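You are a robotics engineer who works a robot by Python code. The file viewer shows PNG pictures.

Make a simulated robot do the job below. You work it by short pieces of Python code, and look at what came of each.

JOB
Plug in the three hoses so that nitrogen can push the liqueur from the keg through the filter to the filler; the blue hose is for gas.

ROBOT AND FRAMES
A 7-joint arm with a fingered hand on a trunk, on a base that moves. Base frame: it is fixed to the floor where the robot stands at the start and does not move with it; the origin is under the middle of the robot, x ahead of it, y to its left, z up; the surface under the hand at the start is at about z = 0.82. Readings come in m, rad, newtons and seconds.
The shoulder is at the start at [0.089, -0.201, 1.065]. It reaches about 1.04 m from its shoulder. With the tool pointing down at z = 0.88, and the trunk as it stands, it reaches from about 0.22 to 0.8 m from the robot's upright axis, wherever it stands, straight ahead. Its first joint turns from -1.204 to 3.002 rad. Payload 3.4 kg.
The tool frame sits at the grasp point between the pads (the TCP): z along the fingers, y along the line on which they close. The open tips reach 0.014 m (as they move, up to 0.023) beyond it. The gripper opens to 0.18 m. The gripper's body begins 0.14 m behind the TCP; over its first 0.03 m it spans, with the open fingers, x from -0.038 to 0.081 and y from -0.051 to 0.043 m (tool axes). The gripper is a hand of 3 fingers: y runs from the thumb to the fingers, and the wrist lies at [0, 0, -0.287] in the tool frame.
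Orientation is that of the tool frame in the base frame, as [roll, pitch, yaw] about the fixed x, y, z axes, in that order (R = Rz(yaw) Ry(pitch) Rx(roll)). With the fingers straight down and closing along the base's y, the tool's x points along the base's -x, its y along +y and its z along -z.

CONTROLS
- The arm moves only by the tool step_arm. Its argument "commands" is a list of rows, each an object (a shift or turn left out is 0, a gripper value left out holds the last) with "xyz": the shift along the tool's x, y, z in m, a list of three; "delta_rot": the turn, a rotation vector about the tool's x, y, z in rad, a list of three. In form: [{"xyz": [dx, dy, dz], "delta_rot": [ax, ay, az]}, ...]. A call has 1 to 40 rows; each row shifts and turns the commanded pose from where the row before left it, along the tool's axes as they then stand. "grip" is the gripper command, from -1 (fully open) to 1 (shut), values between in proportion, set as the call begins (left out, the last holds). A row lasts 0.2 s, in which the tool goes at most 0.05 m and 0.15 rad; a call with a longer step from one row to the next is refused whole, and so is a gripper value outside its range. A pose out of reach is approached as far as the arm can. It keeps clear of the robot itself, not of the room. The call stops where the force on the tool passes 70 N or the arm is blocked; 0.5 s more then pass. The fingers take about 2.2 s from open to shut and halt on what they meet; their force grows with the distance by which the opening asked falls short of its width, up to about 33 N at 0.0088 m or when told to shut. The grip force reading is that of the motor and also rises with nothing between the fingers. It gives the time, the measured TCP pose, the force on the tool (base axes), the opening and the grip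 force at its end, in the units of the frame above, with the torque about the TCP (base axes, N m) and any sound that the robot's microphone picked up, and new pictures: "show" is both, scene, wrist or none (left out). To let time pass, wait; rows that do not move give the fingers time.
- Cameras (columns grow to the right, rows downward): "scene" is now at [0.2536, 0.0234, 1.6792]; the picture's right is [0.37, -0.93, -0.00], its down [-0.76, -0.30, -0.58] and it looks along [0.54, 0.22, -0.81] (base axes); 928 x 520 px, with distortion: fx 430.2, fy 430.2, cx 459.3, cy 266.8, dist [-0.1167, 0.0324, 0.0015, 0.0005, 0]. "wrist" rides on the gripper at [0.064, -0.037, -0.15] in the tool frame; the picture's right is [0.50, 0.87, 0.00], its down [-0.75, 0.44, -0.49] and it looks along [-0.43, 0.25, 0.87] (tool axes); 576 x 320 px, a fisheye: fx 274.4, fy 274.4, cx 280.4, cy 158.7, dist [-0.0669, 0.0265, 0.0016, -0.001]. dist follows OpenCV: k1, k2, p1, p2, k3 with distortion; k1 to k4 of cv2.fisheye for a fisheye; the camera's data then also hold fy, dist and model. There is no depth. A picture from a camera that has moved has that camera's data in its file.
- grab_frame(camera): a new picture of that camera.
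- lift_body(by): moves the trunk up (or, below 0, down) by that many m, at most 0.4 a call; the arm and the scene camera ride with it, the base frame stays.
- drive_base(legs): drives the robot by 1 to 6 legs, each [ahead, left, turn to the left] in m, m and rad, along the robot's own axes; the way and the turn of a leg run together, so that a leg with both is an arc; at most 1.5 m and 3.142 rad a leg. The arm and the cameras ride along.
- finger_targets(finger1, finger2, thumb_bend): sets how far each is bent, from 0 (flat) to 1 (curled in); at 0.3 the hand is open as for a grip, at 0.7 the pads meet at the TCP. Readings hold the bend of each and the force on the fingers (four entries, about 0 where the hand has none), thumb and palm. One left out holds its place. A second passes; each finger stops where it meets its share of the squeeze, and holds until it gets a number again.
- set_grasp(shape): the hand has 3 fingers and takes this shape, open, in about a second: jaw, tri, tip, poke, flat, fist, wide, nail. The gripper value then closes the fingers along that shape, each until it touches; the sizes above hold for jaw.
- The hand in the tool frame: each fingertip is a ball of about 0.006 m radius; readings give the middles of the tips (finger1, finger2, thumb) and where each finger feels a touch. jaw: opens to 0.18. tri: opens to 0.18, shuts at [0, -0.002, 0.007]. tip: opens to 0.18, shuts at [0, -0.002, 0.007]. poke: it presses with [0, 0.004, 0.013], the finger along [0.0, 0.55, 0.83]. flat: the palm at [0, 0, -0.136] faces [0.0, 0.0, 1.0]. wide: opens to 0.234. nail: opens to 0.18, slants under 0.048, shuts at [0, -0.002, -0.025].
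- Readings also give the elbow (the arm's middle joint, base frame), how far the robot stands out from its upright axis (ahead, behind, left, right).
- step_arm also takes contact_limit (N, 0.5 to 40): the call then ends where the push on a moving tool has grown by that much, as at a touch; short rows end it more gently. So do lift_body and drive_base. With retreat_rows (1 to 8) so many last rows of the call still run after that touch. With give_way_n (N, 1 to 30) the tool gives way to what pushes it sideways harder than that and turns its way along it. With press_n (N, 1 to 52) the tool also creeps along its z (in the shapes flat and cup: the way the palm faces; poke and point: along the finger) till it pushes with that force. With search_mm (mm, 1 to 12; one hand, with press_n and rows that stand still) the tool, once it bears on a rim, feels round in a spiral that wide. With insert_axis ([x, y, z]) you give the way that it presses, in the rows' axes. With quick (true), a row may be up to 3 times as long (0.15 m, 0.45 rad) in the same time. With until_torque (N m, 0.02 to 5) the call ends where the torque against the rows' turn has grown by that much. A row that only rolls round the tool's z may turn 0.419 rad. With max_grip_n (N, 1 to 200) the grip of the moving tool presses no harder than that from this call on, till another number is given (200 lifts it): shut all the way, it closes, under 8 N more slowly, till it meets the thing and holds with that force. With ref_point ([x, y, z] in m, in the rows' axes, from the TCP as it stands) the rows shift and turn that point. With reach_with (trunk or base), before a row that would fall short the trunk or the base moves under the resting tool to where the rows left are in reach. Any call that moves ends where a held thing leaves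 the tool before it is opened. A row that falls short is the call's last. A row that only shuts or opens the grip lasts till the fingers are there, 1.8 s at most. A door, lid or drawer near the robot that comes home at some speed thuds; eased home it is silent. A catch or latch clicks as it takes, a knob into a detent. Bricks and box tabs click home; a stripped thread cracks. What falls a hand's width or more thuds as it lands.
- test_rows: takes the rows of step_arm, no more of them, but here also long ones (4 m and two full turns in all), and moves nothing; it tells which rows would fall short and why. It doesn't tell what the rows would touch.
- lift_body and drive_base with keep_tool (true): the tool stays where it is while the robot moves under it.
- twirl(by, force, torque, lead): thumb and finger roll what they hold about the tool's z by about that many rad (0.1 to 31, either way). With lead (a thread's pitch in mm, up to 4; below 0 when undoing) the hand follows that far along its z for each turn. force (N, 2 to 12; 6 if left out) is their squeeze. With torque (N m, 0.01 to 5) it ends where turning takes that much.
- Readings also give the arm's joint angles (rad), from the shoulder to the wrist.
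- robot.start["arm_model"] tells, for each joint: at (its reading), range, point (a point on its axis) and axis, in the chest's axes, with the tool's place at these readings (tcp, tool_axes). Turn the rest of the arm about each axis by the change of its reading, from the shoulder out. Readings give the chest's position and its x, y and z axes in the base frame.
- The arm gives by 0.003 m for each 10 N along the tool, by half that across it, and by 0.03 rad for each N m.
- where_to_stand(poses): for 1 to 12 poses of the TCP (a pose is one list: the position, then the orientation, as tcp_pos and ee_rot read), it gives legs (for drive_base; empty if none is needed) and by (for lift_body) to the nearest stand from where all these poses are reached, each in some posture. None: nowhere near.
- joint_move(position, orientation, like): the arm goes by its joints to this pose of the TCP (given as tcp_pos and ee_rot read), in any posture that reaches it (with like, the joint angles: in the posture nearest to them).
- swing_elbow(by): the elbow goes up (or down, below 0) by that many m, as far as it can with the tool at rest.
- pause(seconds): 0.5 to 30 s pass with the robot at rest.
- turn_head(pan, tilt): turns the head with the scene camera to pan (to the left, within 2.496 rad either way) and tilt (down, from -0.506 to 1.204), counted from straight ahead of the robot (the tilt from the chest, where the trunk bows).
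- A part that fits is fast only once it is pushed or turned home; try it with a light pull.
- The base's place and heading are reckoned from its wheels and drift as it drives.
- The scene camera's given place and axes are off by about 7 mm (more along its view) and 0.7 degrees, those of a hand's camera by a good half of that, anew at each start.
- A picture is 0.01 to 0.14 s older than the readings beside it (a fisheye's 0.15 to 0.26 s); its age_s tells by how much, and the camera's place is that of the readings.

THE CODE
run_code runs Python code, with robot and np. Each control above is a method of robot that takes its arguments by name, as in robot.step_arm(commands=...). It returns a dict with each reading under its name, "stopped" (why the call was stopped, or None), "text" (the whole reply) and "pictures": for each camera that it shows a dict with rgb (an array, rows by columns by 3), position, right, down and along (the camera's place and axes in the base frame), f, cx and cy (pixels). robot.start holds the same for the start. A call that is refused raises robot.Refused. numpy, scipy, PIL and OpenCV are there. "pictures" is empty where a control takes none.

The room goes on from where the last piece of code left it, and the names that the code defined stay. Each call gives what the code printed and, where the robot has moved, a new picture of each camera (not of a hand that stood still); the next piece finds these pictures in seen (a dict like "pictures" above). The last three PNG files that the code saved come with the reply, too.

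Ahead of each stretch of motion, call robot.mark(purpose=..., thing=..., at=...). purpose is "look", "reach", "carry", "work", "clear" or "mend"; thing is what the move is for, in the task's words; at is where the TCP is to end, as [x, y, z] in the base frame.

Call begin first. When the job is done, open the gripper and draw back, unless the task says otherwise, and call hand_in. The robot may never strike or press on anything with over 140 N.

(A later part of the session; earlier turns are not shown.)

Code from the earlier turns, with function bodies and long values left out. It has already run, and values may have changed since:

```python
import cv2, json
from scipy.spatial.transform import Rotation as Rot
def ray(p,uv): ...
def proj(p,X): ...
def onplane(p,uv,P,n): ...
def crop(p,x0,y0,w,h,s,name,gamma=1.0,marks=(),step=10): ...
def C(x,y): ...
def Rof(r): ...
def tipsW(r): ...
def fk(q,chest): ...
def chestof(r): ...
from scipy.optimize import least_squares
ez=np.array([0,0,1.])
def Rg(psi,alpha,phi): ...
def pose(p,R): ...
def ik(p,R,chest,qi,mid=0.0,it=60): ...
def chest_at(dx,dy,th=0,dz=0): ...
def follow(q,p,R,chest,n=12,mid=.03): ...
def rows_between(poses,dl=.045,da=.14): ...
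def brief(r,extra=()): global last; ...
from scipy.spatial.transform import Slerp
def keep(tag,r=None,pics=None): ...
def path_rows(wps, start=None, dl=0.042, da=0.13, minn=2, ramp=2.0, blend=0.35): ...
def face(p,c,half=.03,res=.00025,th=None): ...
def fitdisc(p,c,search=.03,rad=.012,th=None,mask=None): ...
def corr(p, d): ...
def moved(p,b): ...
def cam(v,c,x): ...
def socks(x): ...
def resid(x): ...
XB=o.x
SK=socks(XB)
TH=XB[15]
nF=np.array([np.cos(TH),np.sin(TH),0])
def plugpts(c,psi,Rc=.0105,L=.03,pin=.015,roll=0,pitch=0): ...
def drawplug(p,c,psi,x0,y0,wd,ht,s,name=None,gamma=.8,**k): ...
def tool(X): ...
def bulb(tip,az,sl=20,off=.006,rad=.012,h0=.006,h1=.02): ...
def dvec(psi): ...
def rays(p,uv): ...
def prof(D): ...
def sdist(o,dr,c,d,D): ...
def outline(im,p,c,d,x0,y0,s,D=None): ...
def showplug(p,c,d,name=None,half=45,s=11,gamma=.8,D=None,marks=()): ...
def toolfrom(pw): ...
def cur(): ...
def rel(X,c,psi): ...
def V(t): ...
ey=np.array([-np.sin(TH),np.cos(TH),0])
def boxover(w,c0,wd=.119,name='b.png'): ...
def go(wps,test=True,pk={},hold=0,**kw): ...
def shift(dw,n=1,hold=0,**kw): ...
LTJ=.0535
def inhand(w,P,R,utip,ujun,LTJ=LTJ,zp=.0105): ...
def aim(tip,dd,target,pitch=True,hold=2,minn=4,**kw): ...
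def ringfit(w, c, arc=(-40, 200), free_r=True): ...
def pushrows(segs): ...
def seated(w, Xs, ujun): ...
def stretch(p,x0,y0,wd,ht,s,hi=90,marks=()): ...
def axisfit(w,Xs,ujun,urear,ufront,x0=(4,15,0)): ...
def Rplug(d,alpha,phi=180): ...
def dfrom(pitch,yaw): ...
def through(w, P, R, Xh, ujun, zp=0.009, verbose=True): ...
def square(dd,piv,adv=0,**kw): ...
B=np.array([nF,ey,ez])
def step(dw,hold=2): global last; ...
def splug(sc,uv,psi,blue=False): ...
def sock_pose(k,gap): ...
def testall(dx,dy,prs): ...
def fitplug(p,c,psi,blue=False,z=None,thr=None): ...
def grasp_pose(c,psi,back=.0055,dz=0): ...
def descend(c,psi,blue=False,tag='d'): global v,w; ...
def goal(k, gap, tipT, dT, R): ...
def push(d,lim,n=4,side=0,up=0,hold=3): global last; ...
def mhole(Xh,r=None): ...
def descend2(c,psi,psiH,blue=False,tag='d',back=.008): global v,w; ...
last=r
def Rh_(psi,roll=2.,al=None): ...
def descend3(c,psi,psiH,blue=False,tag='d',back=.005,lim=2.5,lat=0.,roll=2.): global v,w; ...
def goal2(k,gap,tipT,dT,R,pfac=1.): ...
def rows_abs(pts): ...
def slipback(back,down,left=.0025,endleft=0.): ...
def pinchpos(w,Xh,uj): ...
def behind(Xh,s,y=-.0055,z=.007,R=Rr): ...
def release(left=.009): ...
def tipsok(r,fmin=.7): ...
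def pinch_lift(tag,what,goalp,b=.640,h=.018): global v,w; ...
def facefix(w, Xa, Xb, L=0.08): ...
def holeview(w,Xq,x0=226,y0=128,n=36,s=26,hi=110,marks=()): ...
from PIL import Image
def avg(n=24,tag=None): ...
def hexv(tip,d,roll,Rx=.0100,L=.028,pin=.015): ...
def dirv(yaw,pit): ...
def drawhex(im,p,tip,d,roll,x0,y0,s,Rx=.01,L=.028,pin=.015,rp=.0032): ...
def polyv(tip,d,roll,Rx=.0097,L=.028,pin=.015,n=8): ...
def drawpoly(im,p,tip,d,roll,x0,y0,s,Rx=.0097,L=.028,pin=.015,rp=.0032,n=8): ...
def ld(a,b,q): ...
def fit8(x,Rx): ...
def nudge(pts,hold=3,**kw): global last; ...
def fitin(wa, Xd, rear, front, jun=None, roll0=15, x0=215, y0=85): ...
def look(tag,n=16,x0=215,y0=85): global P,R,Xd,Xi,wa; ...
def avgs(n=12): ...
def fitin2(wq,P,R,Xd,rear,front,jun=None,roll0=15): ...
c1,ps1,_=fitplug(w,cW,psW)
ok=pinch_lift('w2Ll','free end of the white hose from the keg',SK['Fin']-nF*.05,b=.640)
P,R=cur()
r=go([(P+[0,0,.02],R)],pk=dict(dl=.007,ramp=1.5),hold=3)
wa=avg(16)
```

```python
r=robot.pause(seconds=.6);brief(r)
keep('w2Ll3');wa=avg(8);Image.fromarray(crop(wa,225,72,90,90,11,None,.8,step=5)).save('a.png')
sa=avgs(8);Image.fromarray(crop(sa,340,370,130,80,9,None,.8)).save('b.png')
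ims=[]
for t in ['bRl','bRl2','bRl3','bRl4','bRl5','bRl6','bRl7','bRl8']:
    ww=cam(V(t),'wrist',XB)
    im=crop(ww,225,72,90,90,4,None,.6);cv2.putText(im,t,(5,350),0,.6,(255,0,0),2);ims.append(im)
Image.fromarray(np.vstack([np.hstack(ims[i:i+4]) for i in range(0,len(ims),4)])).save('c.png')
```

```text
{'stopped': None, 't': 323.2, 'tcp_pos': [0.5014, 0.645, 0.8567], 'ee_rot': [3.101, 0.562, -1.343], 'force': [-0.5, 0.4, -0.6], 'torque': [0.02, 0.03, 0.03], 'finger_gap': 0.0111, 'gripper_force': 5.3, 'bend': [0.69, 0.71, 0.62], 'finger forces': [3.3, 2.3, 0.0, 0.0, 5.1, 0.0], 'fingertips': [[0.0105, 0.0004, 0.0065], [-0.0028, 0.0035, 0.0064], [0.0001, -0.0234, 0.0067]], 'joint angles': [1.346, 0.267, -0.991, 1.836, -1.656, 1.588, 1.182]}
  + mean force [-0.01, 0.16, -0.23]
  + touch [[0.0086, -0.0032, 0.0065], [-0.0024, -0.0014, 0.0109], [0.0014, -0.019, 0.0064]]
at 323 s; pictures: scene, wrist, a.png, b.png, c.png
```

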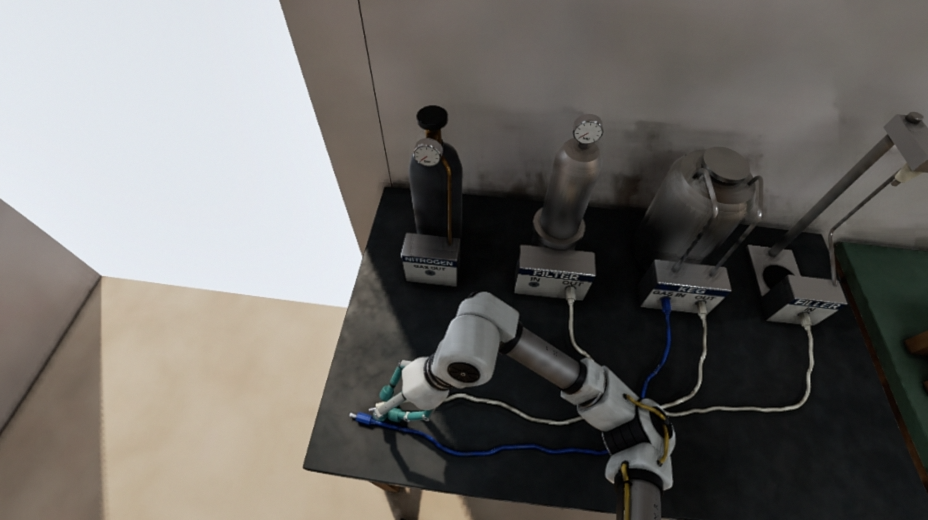

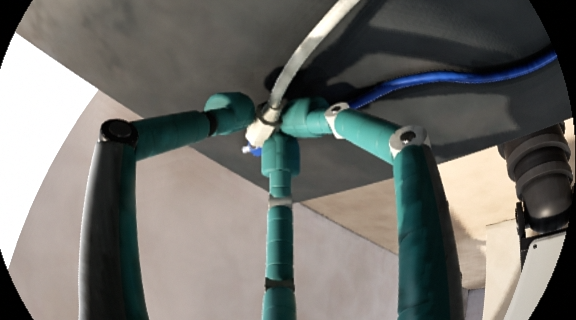

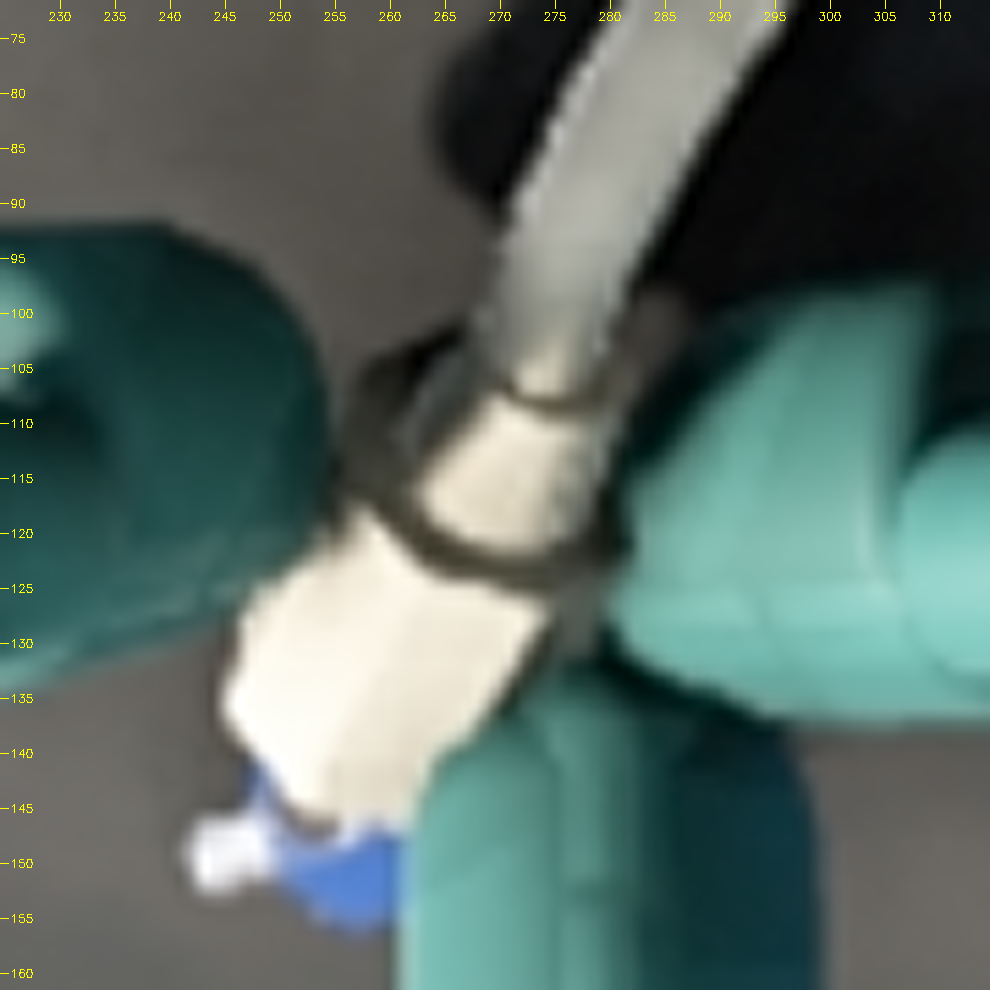

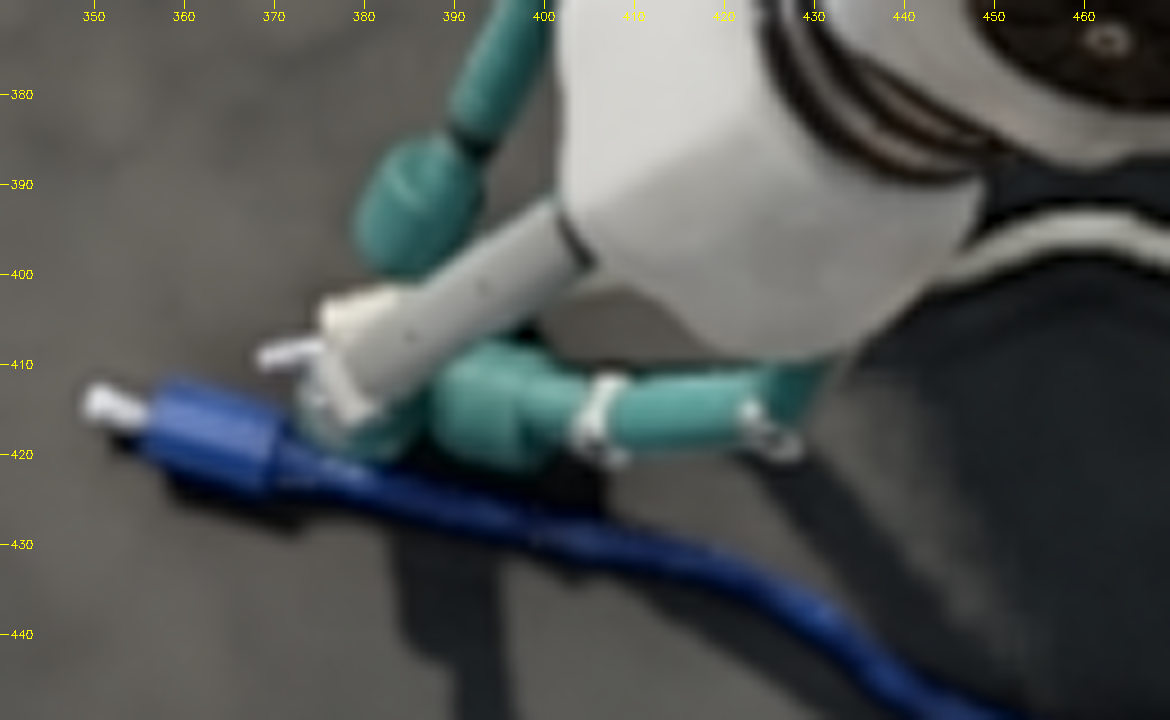

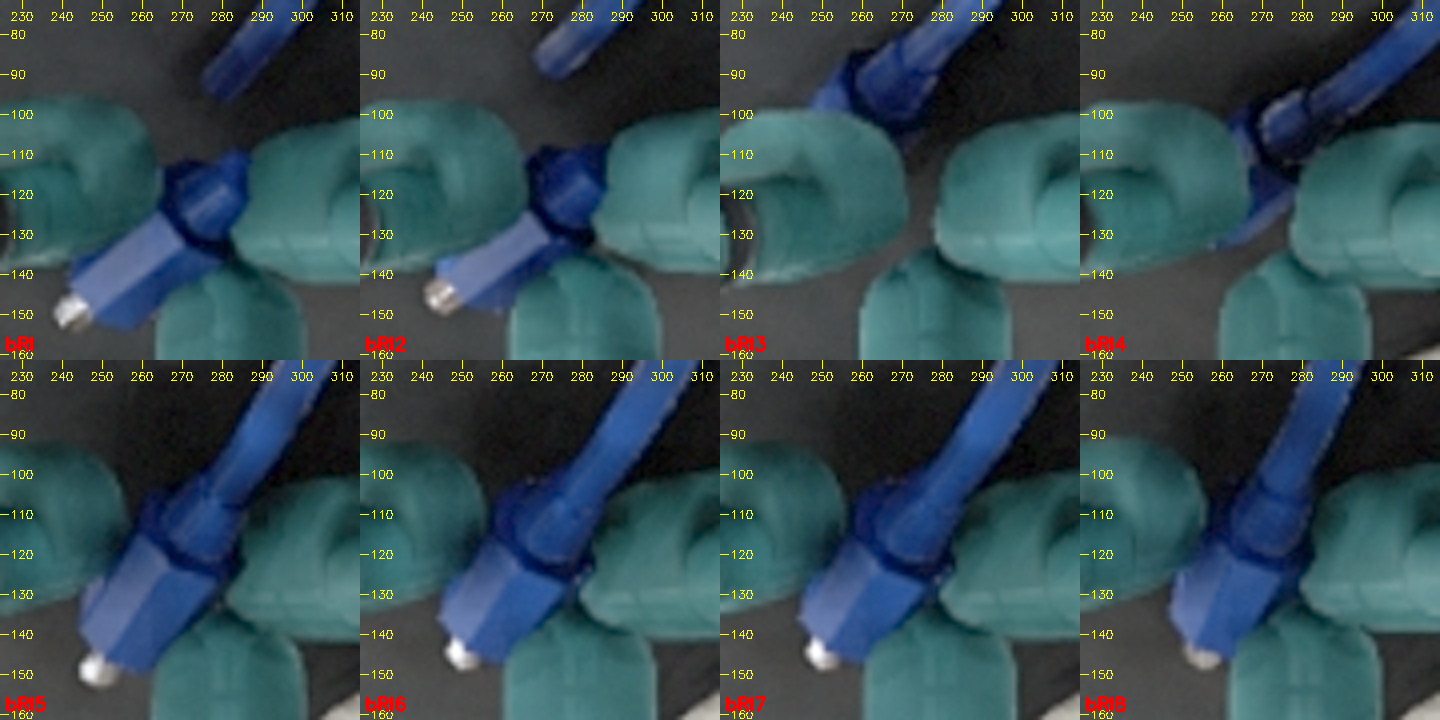

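```python
def fithand(wa,rear,front,jun=None,utip=None,zp=.0064,roll0=15,x0=225,y0=82,gam=.8,show='a.png',wz=1.):
    P,R=cur()
    def mod(x):
        d0=R@np.array([-np.cos(np.radians(32)),0,np.sin(np.radians(32))]);ps=np.arctan2(d0[1],d0[0])+np.radians(x[3]);pt=np.radians(x[4])
        d=np.array([np.cos(ps)*np.cos(pt),np.sin(ps)*np.cos(pt),np.sin(pt)]);m=P+R@np.array([0,x[1],x[2]])*1e-3;return m+d*x[0]*1e-3,d
    def f(x):
        tp,d=mod(x);Fv,Rv,l,u=polyv(tp,d,np.radians(x[5]),.0095);fr=proj(wa,Fv);r_=proj(wa,Rv);res=[(x[2]-zp*1e3)*wz]
        for i,q in rear.items(): res+=list(r_[i]-q)
        for i,q in front.items(): res+=list(fr[i]-q)
        if jun is not None: res+=list(.8*(proj(wa,tp-d*LTJ)-jun))
        if utip is not None: res+=list(.8*(proj(wa,tp)-utip))
        return res
    o=least_squares(f,[33,-10,zp*1e3,0,0,roll0]);x=o.x;tp,d=mod(x)
    print('tip-pinch,y,z,yaw rel,pitch,roll',x.round(1),'cost',round(o.cost,2),'yaw abs',np.degrees(np.arctan2(d[1],d[0])-TH).round(1),'tip px',proj(wa,tp).round(1))
    if show: Image.fromarray(drawpoly(crop(wa,x0,y0,80,80,13,None,gam,step=5),wa,tp,d,np.radians(x[5]),x0,y0,13,Rx=.0095)).save(show)
    return tp,d,x
tp,dd,x=fithand(wa,{0:(274.3,127),7:(262.5,123.8)},{0:(262,147),7:(250.8,145),6:(244.8,136)},(274.5,103.5),roll0=25)
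P,R=cur();tipT=(tp-P)@R;dT=dd@R;print(tipT,dT)
print(robot.grab_frame(camera='wrist').get('t'))
```

```text
tip-pinch,y,z,yaw rel,pitch,roll [ 29.9 -11.3   6.6   6.9  -4.2  33.4] cost 0.84 yaw abs 109.7 tip px [253.3 143.3]
[-0.0238 -0.0078  0.0244] [-0.7961  0.1167  0.5938]
None
at 323 s; pictures: a.png
```

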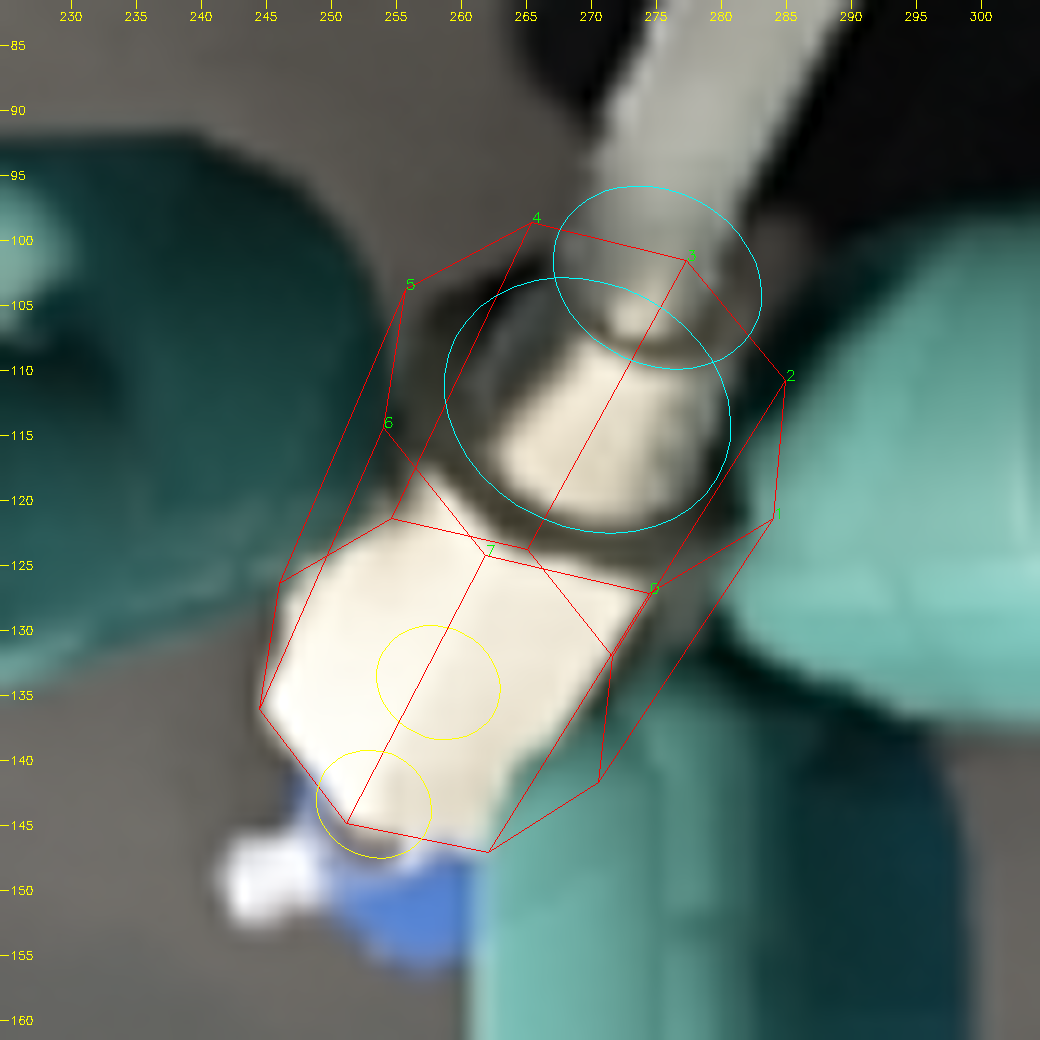

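```python
dT2=np.array([-.82,.04,.57]);dT2/=np.linalg.norm(dT2);tipT2=np.array([0,-.011,.0064])+dT2*.030
SK['Fin']=np.array([.8103,.3888,.8726])
pg,Rgoal=goal2('Fin',.019,tipT2,dT2,R);print(pg,Rot.from_matrix(Rgoal).as_euler('xyz'))
sl=Slerp([0,1],Rot.from_matrix([R,Rgoal]));Rm=lambda s:sl(s).as_matrix()
wps=[(np.array([.56,.635,.868]),Rm(.2)),(np.array([.65,.545,.878]),Rm(.55)),(np.array([.715,.44,.88]),Rm(.9)),(pg-nF*.022+ey*.002,Rgoal),(pg,Rgoal)]
r=go(wps,pk=dict(dl=.025,da=.085),hold=3);print(tipsok(r))
keep('w2Ls');wa=avg(16);Image.fromarray(crop(wa,220,88,85,85,12,None,.7,step=5)).save('a.png')
```

```text
[0.7578 0.3984 0.8783] [3.0951 0.6054 3.101 ]
{'stopped': None, 't': 329.0, 'tcp_pos': [0.7579, 0.3948, 0.8799], 'ee_rot': [3.1, 0.605, 3.1], 'force': [0.4, 0.8, -0.7], 'torque': [-0.01, 0.0, 0.0], 'finger_gap': 0.011, 'gripper_force': 6.7, 'bend': [0.7, 0.7, 0.63], 'finger forces': [4.3, 2.4, 0.0, 0.0, 5.8, 0.1], 'fingertips': [[0.0053, 0.0037, 0.0063], [-0.0066, 0.0021, 0.0068], [0.0004, -0.0222, 0.0073]], 'joint angles': [1.419, 0.557, -0.857, 1.881, -2.32, 1.805, 2.527]}
  + mean force [0.33, 0.1, -0.29]
  + touch [[0.0035, -0.0009, 0.0058], [-0.0064, -0.0006, 0.0101], [-0.0001, -0.0176, 0.007]]
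  + joints allow a turn about the tool's z of [0.698, -5.76]
rows 25 err mm [ 0.0755 -3.5714  1.6232] deg [-0.2276  0.0328 -0.2161]
True
at 329 s; pictures: scene, wrist, a.png
```

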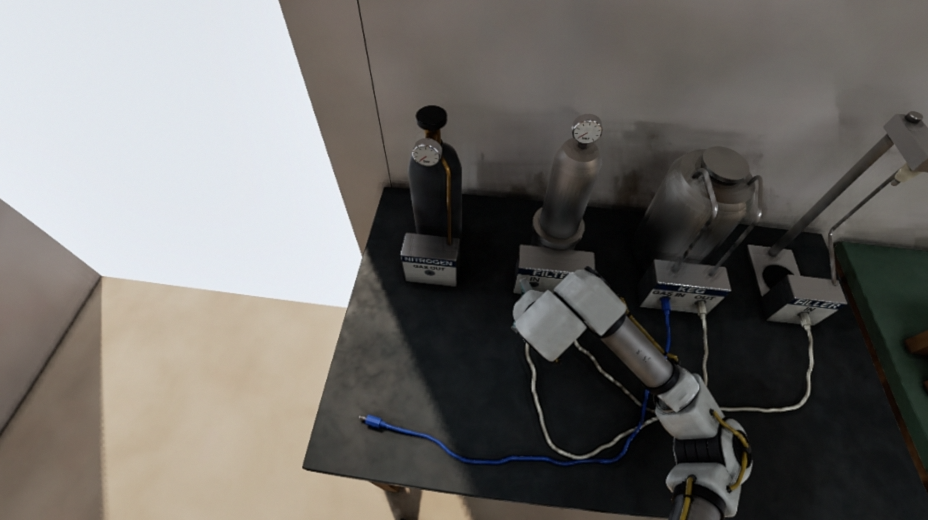

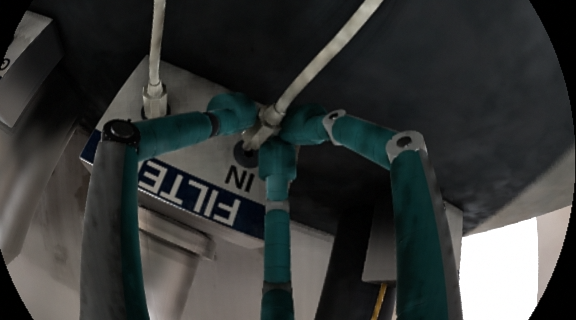

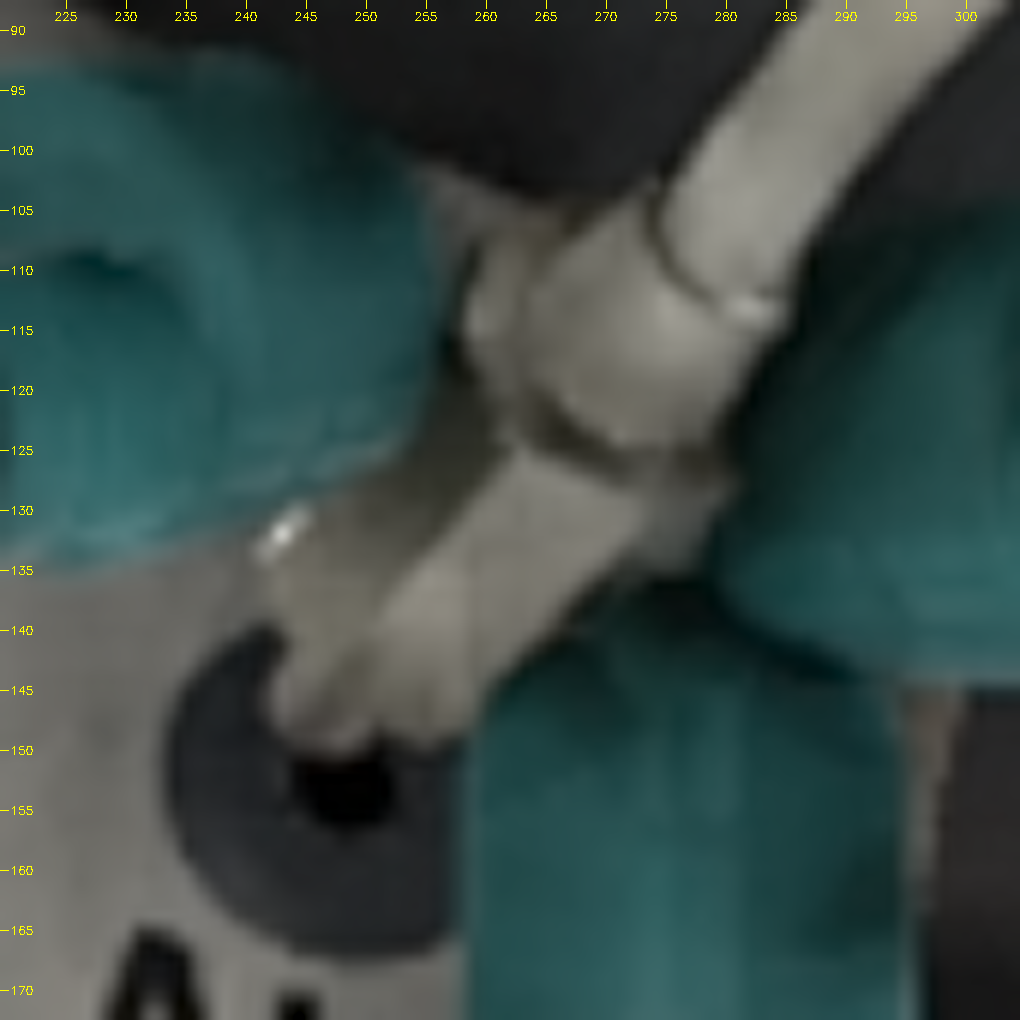

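```python
tp,dd,x=fithand(wa,{0:(273,129.5),7:(262,123.5),6:(258,114),5:(260.5,106)},{0:(256,150),6:(242,135)},(280,107),utip=(246.5,146.3),roll0=20,x0=222,y0=90,gam=.7)
Xh=onplane(wa,(248.3,152.3),SK['Fin'],nF);Xh=ringfit(wa,Xh,(-40,200));Xh=ringfit(wa,Xh,(-40,200));print(Xh,'tip-hole',B@(tp-Xh)*1e3)
Image.fromarray(holeview(wa,Xh,228,134,36,26,hi=130,marks=[proj(wa,tp)])).save('b.png')
```

```text
tip-pinch,y,z,yaw rel,pitch,roll [ 33.3 -10.1   7.   -0.3   2.8  20.8] cost 3.32 yaw abs -2.6 tip px [247.4 146.4]
ring [ 0.0363  0.707  11.9847] 40 inl 31 px [247.9689 153.0556]
ring [-0.0437 -0.0119 11.9587] 40 inl 32 px [248.0256 153.0655]
[0.8103 0.3896 0.8722] tip-hole [-15.049   -4.092    2.9758]
at 329 s; pictures: a.png, b.png
```

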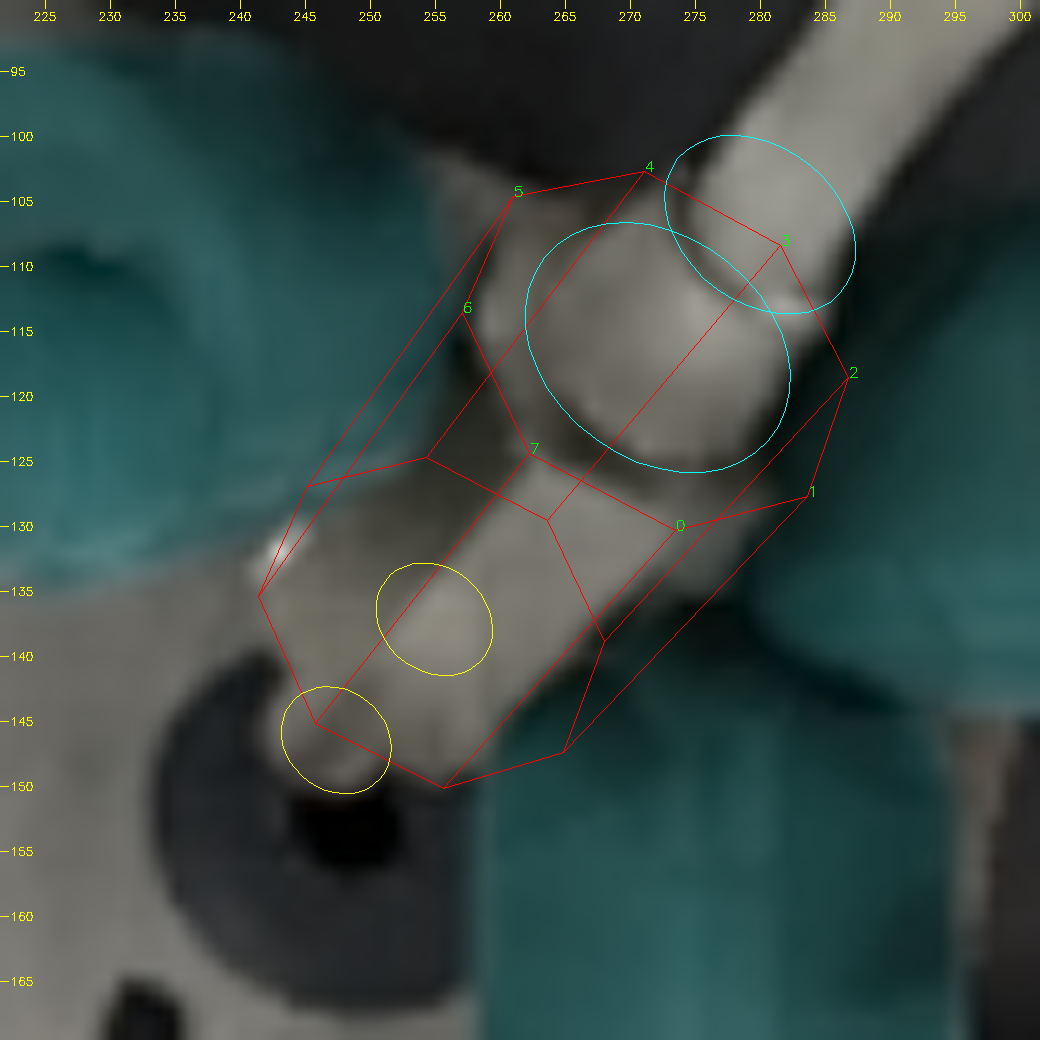

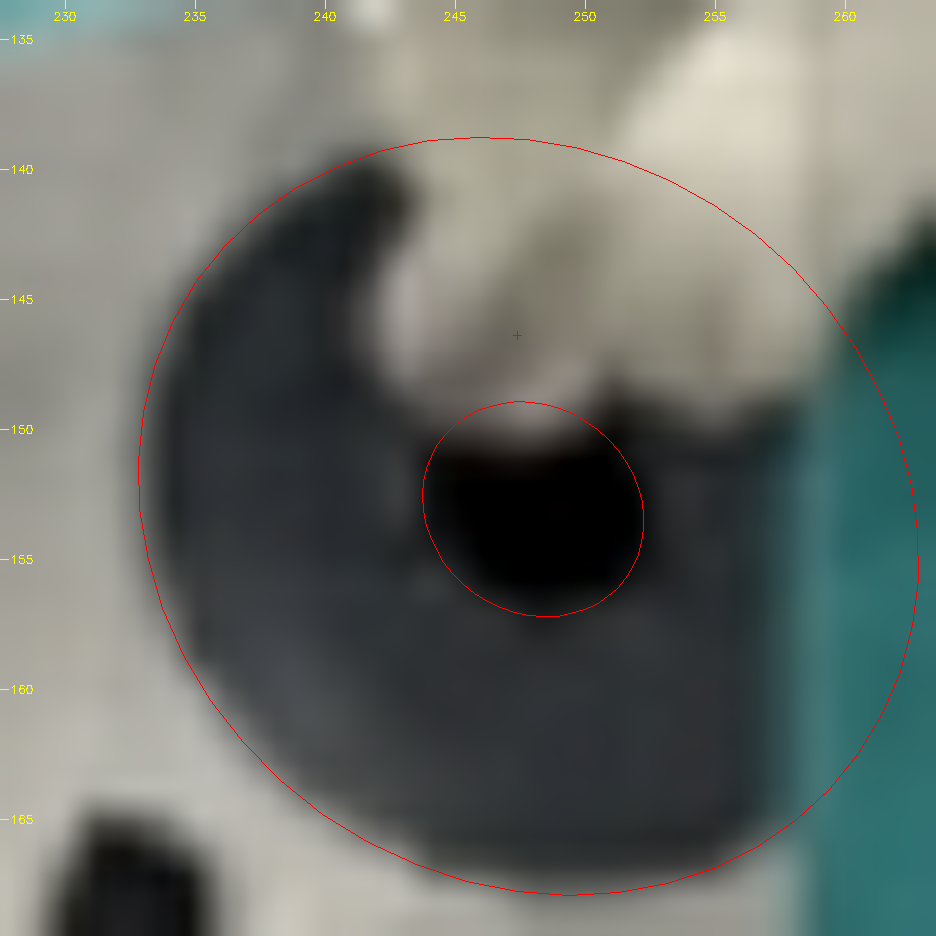

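```python
def tipray(wa,tp,u):
    o,d=ray(wa,u);return o+d*np.dot(tp-o,d),d
tp2,rd=tipray(wa,tp,(246.5,146.3));print(B@(tp2-Xh)*1e3,'ray',B@rd)
Q=(Rot.from_rotvec(ey*np.arcsin(dd[2]))*Rot.from_rotvec(ez*(TH-np.arctan2(dd[1],dd[0])))).as_matrix();rd2=Q@rd
r=aim(tp2,dd,Xh-rd2*.0035,hold=3,minn=5,contact_limit=2.5)
def look2(tag,arc=(-40,200),n=20,hi=90):
    global wa,Xh,P,R
    keep(tag);wa=avg(n);Xh=ringfit(wa,Xh,arc);Xh=ringfit(wa,Xh,arc);P,R=cur();u=proj(wa,Xh)
    print('hole px',u.round(2),'TCP-face',(B@(Xh-P)*1e3).round(1))
    Image.fromarray(crop(wa,220,88,85,85,12,None,.7,step=5,marks=[u])).save('a.png')
    Image.fromarray(holeview(wa,Xh,int(u[0])-18,int(u[1])-18,36,26,hi=hi)).save('b.png')
look2('w2Ls2')
```

```text
[-14.906   -4.7045   3.1102] ray [ 0.8786  0.1027 -0.4665]
{'stopped': None, 't': 330.8, 'tcp_pos': [0.7699, 0.3987, 0.8806], 'ee_rot': [3.102, 0.56, -3.139], 'force': [0.2, 0.4, -0.6], 'torque': [-0.02, -0.01, 0.02], 'finger_gap': 0.011, 'gripper_force': 6.1, 'bend': [0.7, 0.7, 0.63], 'finger forces': [4.4, 2.3, 0.0, 0.0, 5.7, 0.0], 'fingertips': [[0.0053, 0.0037, 0.0063], [-0.0066, 0.0021, 0.0068], [0.0004, -0.0222, 0.0073]], 'joint angles': [1.435, 0.538, -0.85, 1.803, -2.279, 1.789, 2.45]}
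  + mean force [-0.02, 0.31, -0.4]
  + touch [[0.0043, -0.0013, 0.0064], [-0.0056, -0.001, 0.009], [-0.0001, -0.018, 0.0064]]
  + joints allow a turn about the tool's z of [0.873, -5.76]
rows 5 err mm [0.0779 0.1456 0.4228] deg [-0.1673 -0.0312 -0.394 ]
ring [ 0.4418 -0.2836 12.0356] 39 inl 32 px [245.3348 146.4367]
ring [ 0.0019  0.0214 11.9988] 39 inl 34 px [245.3233 146.4595]
hole px [245.32 146.46] TCP-face [ 40.8 -10.9  -7.7]
at 331 s; pictures: scene, wrist, a.png, b.png
```

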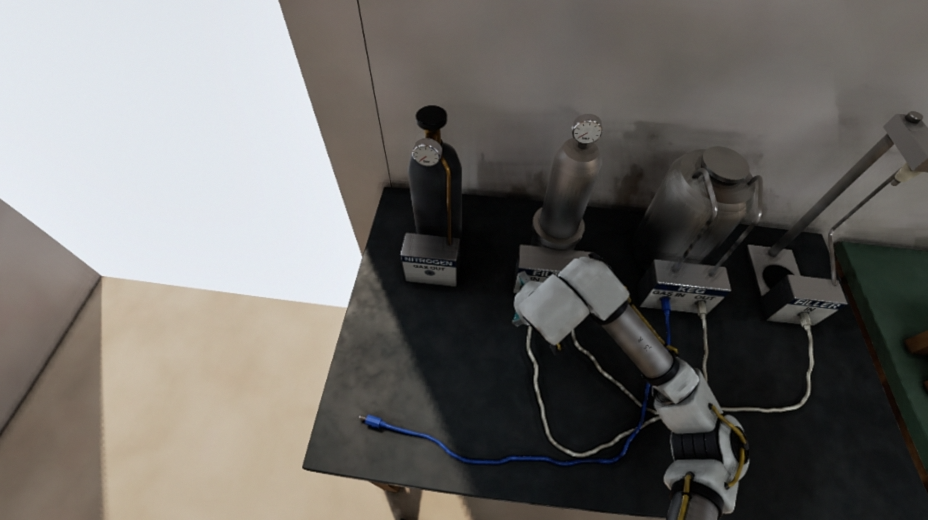

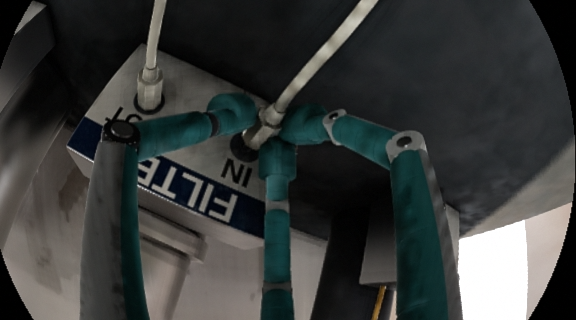

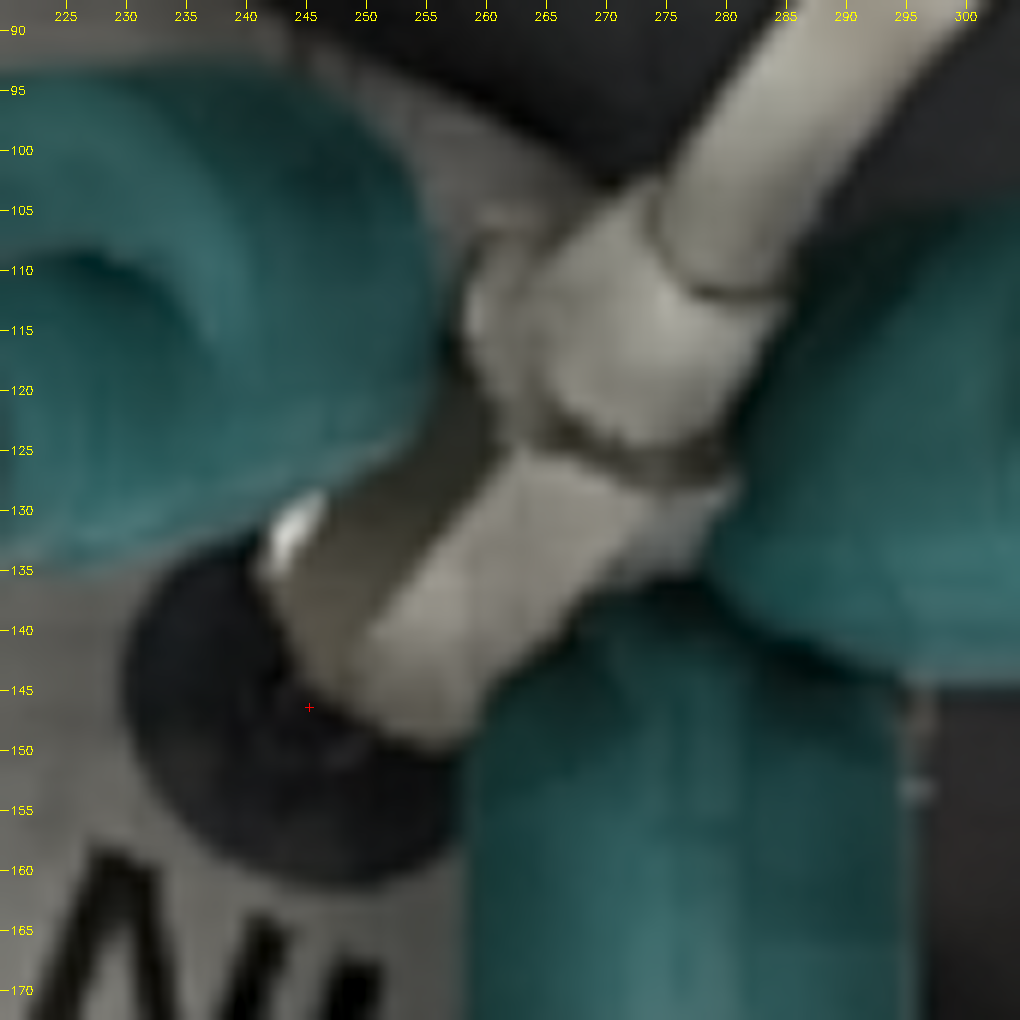

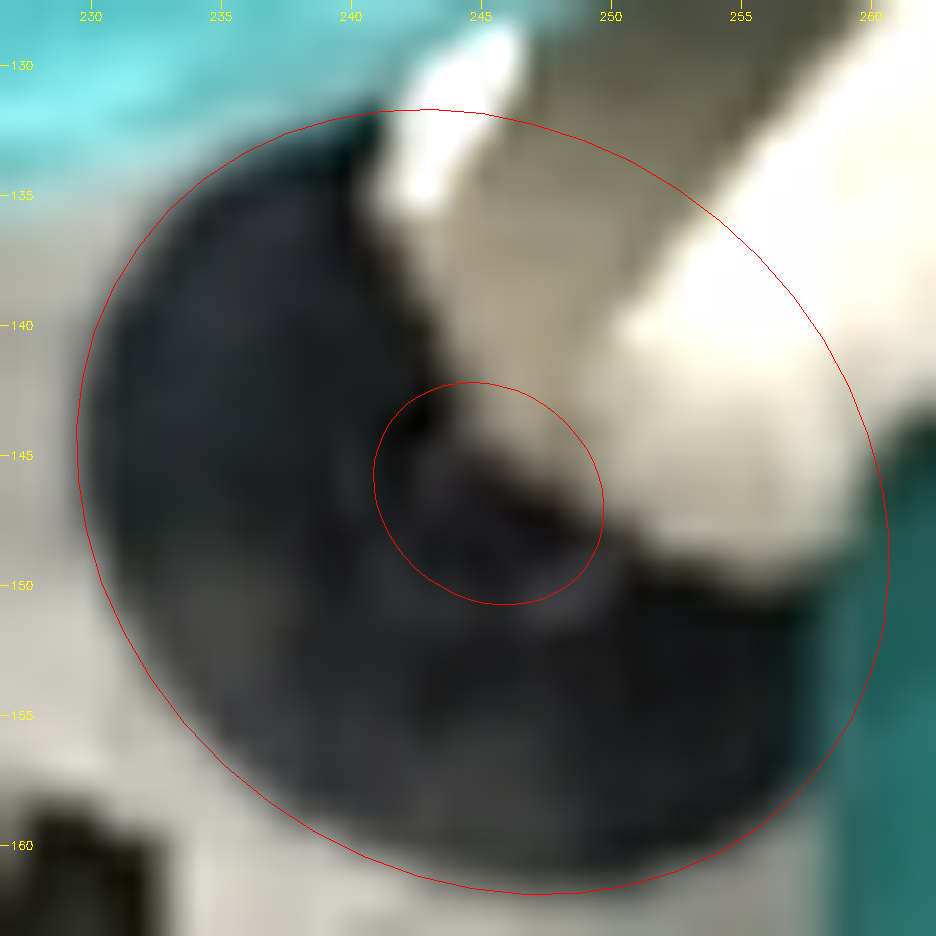

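```python
tp,dd,x=fithand(wa,{0:(273,129.5),7:(262,123.5),6:(258,114)},{0:(256,150),7:(245.5,144.5),6:(241.2,135)},(280,107),utip=(246.6,146.3),roll0=20,show=None,wz=3)
tp2,rd=tipray(wa,tp,(246.9,146.4));Xq=onplane(wa,proj(wa,Xh)+[.2,-.1],Xh,nF)
e=B@(Xq-tp2);print('to hole',e*1e3,B@rd)
perp=e-(e@(B@rd))*(B@rd)
Pa=np.array(last['tcp_pos'])
robot.mark(purpose="work",thing="white hose plug into FILTER IN",at=[float(x) for x in Pa+nF*.012])
pts=[perp+(e-perp)*.25,perp+(e-perp)*.65,e,e+[.0008,0,0],e+[.0016,0,0]]
r=nudge(pts,hold=3)
look2('w2Ls3')
```

```text
tip-pinch,y,z,yaw rel,pitch,roll [ 32.7 -10.3   6.4  -0.5   0.1  20.5] cost 1.8 yaw abs -0.6 tip px [247.2 146.2]
to hole [ 4.5678 -0.225  -2.2565] [ 0.8508  0.1366 -0.5073]
pos [ 7.5  0.7 -2. ] F [-1.  -0.3 -0.1] T [-0.01, 0.03, 0.0] ff [5.5, 2.4, 0.0, 0.0, 7.1, 0.0] tips [[6.4, 4.9, 7.2], [-5.7, 3.2, 5.9], [0.0, -20.4, 8.5]] None None
ring [-0.2621  1.2543 11.6642] 39 inl 23 px [248.994  145.3562]
ring [-0.0615 -0.0474 11.7096] 40 inl 28 px [249.0933 145.339 ]
hole px [249.09 145.34] TCP-face [33.2 -9.9 -5.2]
at 333 s; pictures: scene, wrist, a.png, b.png
```

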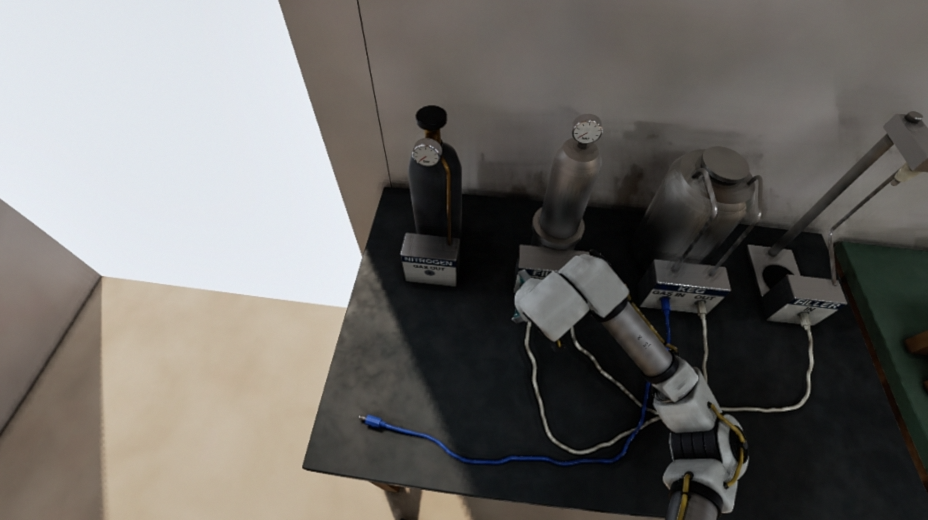

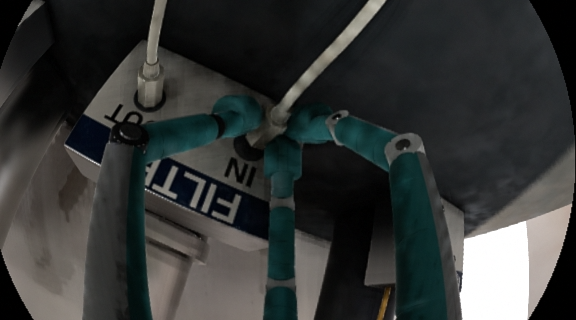

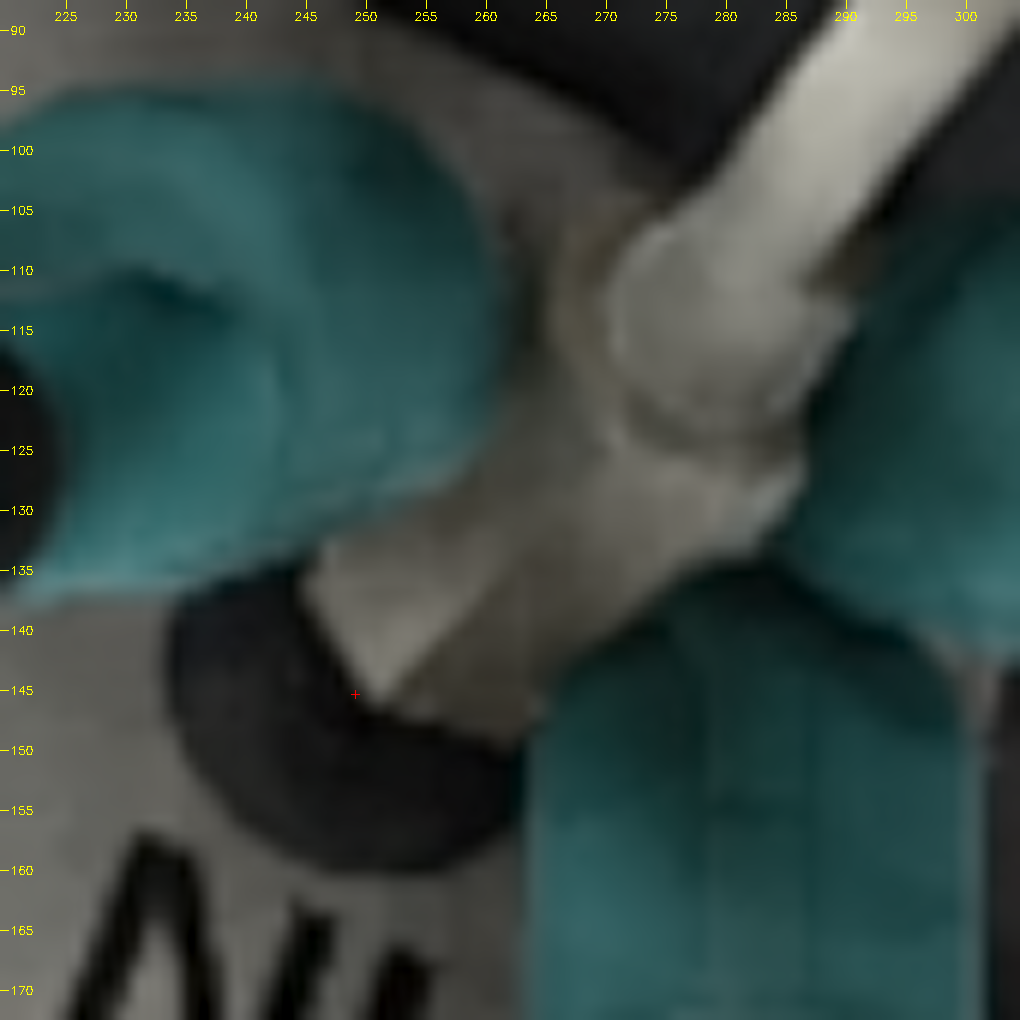

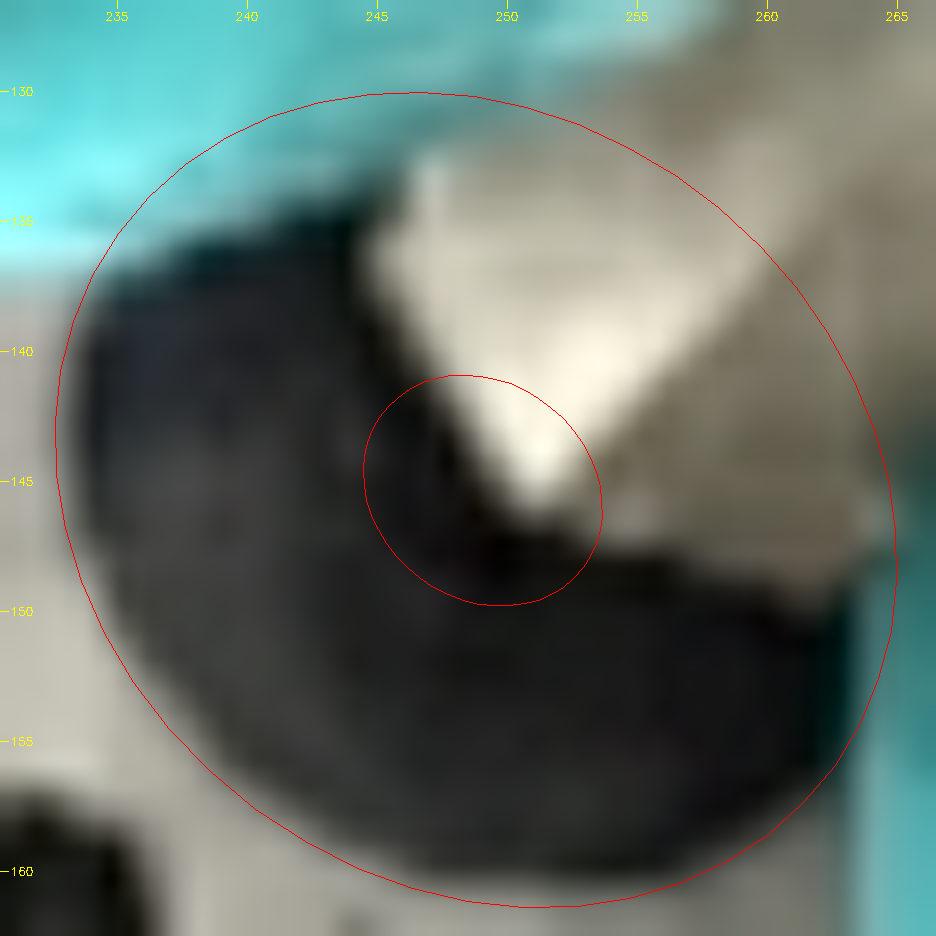

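```python
r=robot.pause(seconds=.6);brief(r)
look2('w2Ls4',arc=(-20,170))
```

```text
{'stopped': None, 't': 333.6, 'tcp_pos': [0.7771, 0.3999, 0.8789], 'ee_rot': [3.102, 0.56, -3.139], 'force': [-1.5, -0.3, -0.9], 'torque': [0.0, 0.0, -0.04], 'finger_gap': 0.0115, 'gripper_force': 5.2, 'bend': [0.69, 0.69, 0.64], 'finger forces': [3.9, 1.4, 0.0, 0.1, 5.0, 0.0], 'fingertips': [[0.0077, 0.0045, 0.0084], [-0.006, 0.0023, 0.0092], [0.0, -0.0204, 0.0085]], 'joint angles': [1.435, 0.534, -0.852, 1.782, -2.285, 1.778, 2.438]}
  + mean force [-0.91, 0.19, -0.17]
  + touch [[0.0061, 0.0002, 0.0076], [-0.004, -0.0001, 0.0111], [0.0003, -0.0167, 0.009]]
ring [ 0.5071  0.0057 11.8908] 32 inl 30 px [248.0107 144.7311]
ring [ 0.0258  0.0723 11.8449] 32 inl 31 px [247.9461 144.7987]
hole px [247.95 144.8 ] TCP-face [ 33.4 -10.7  -5.4]
at 334 s; pictures: scene, wrist, a.png, b.png
```

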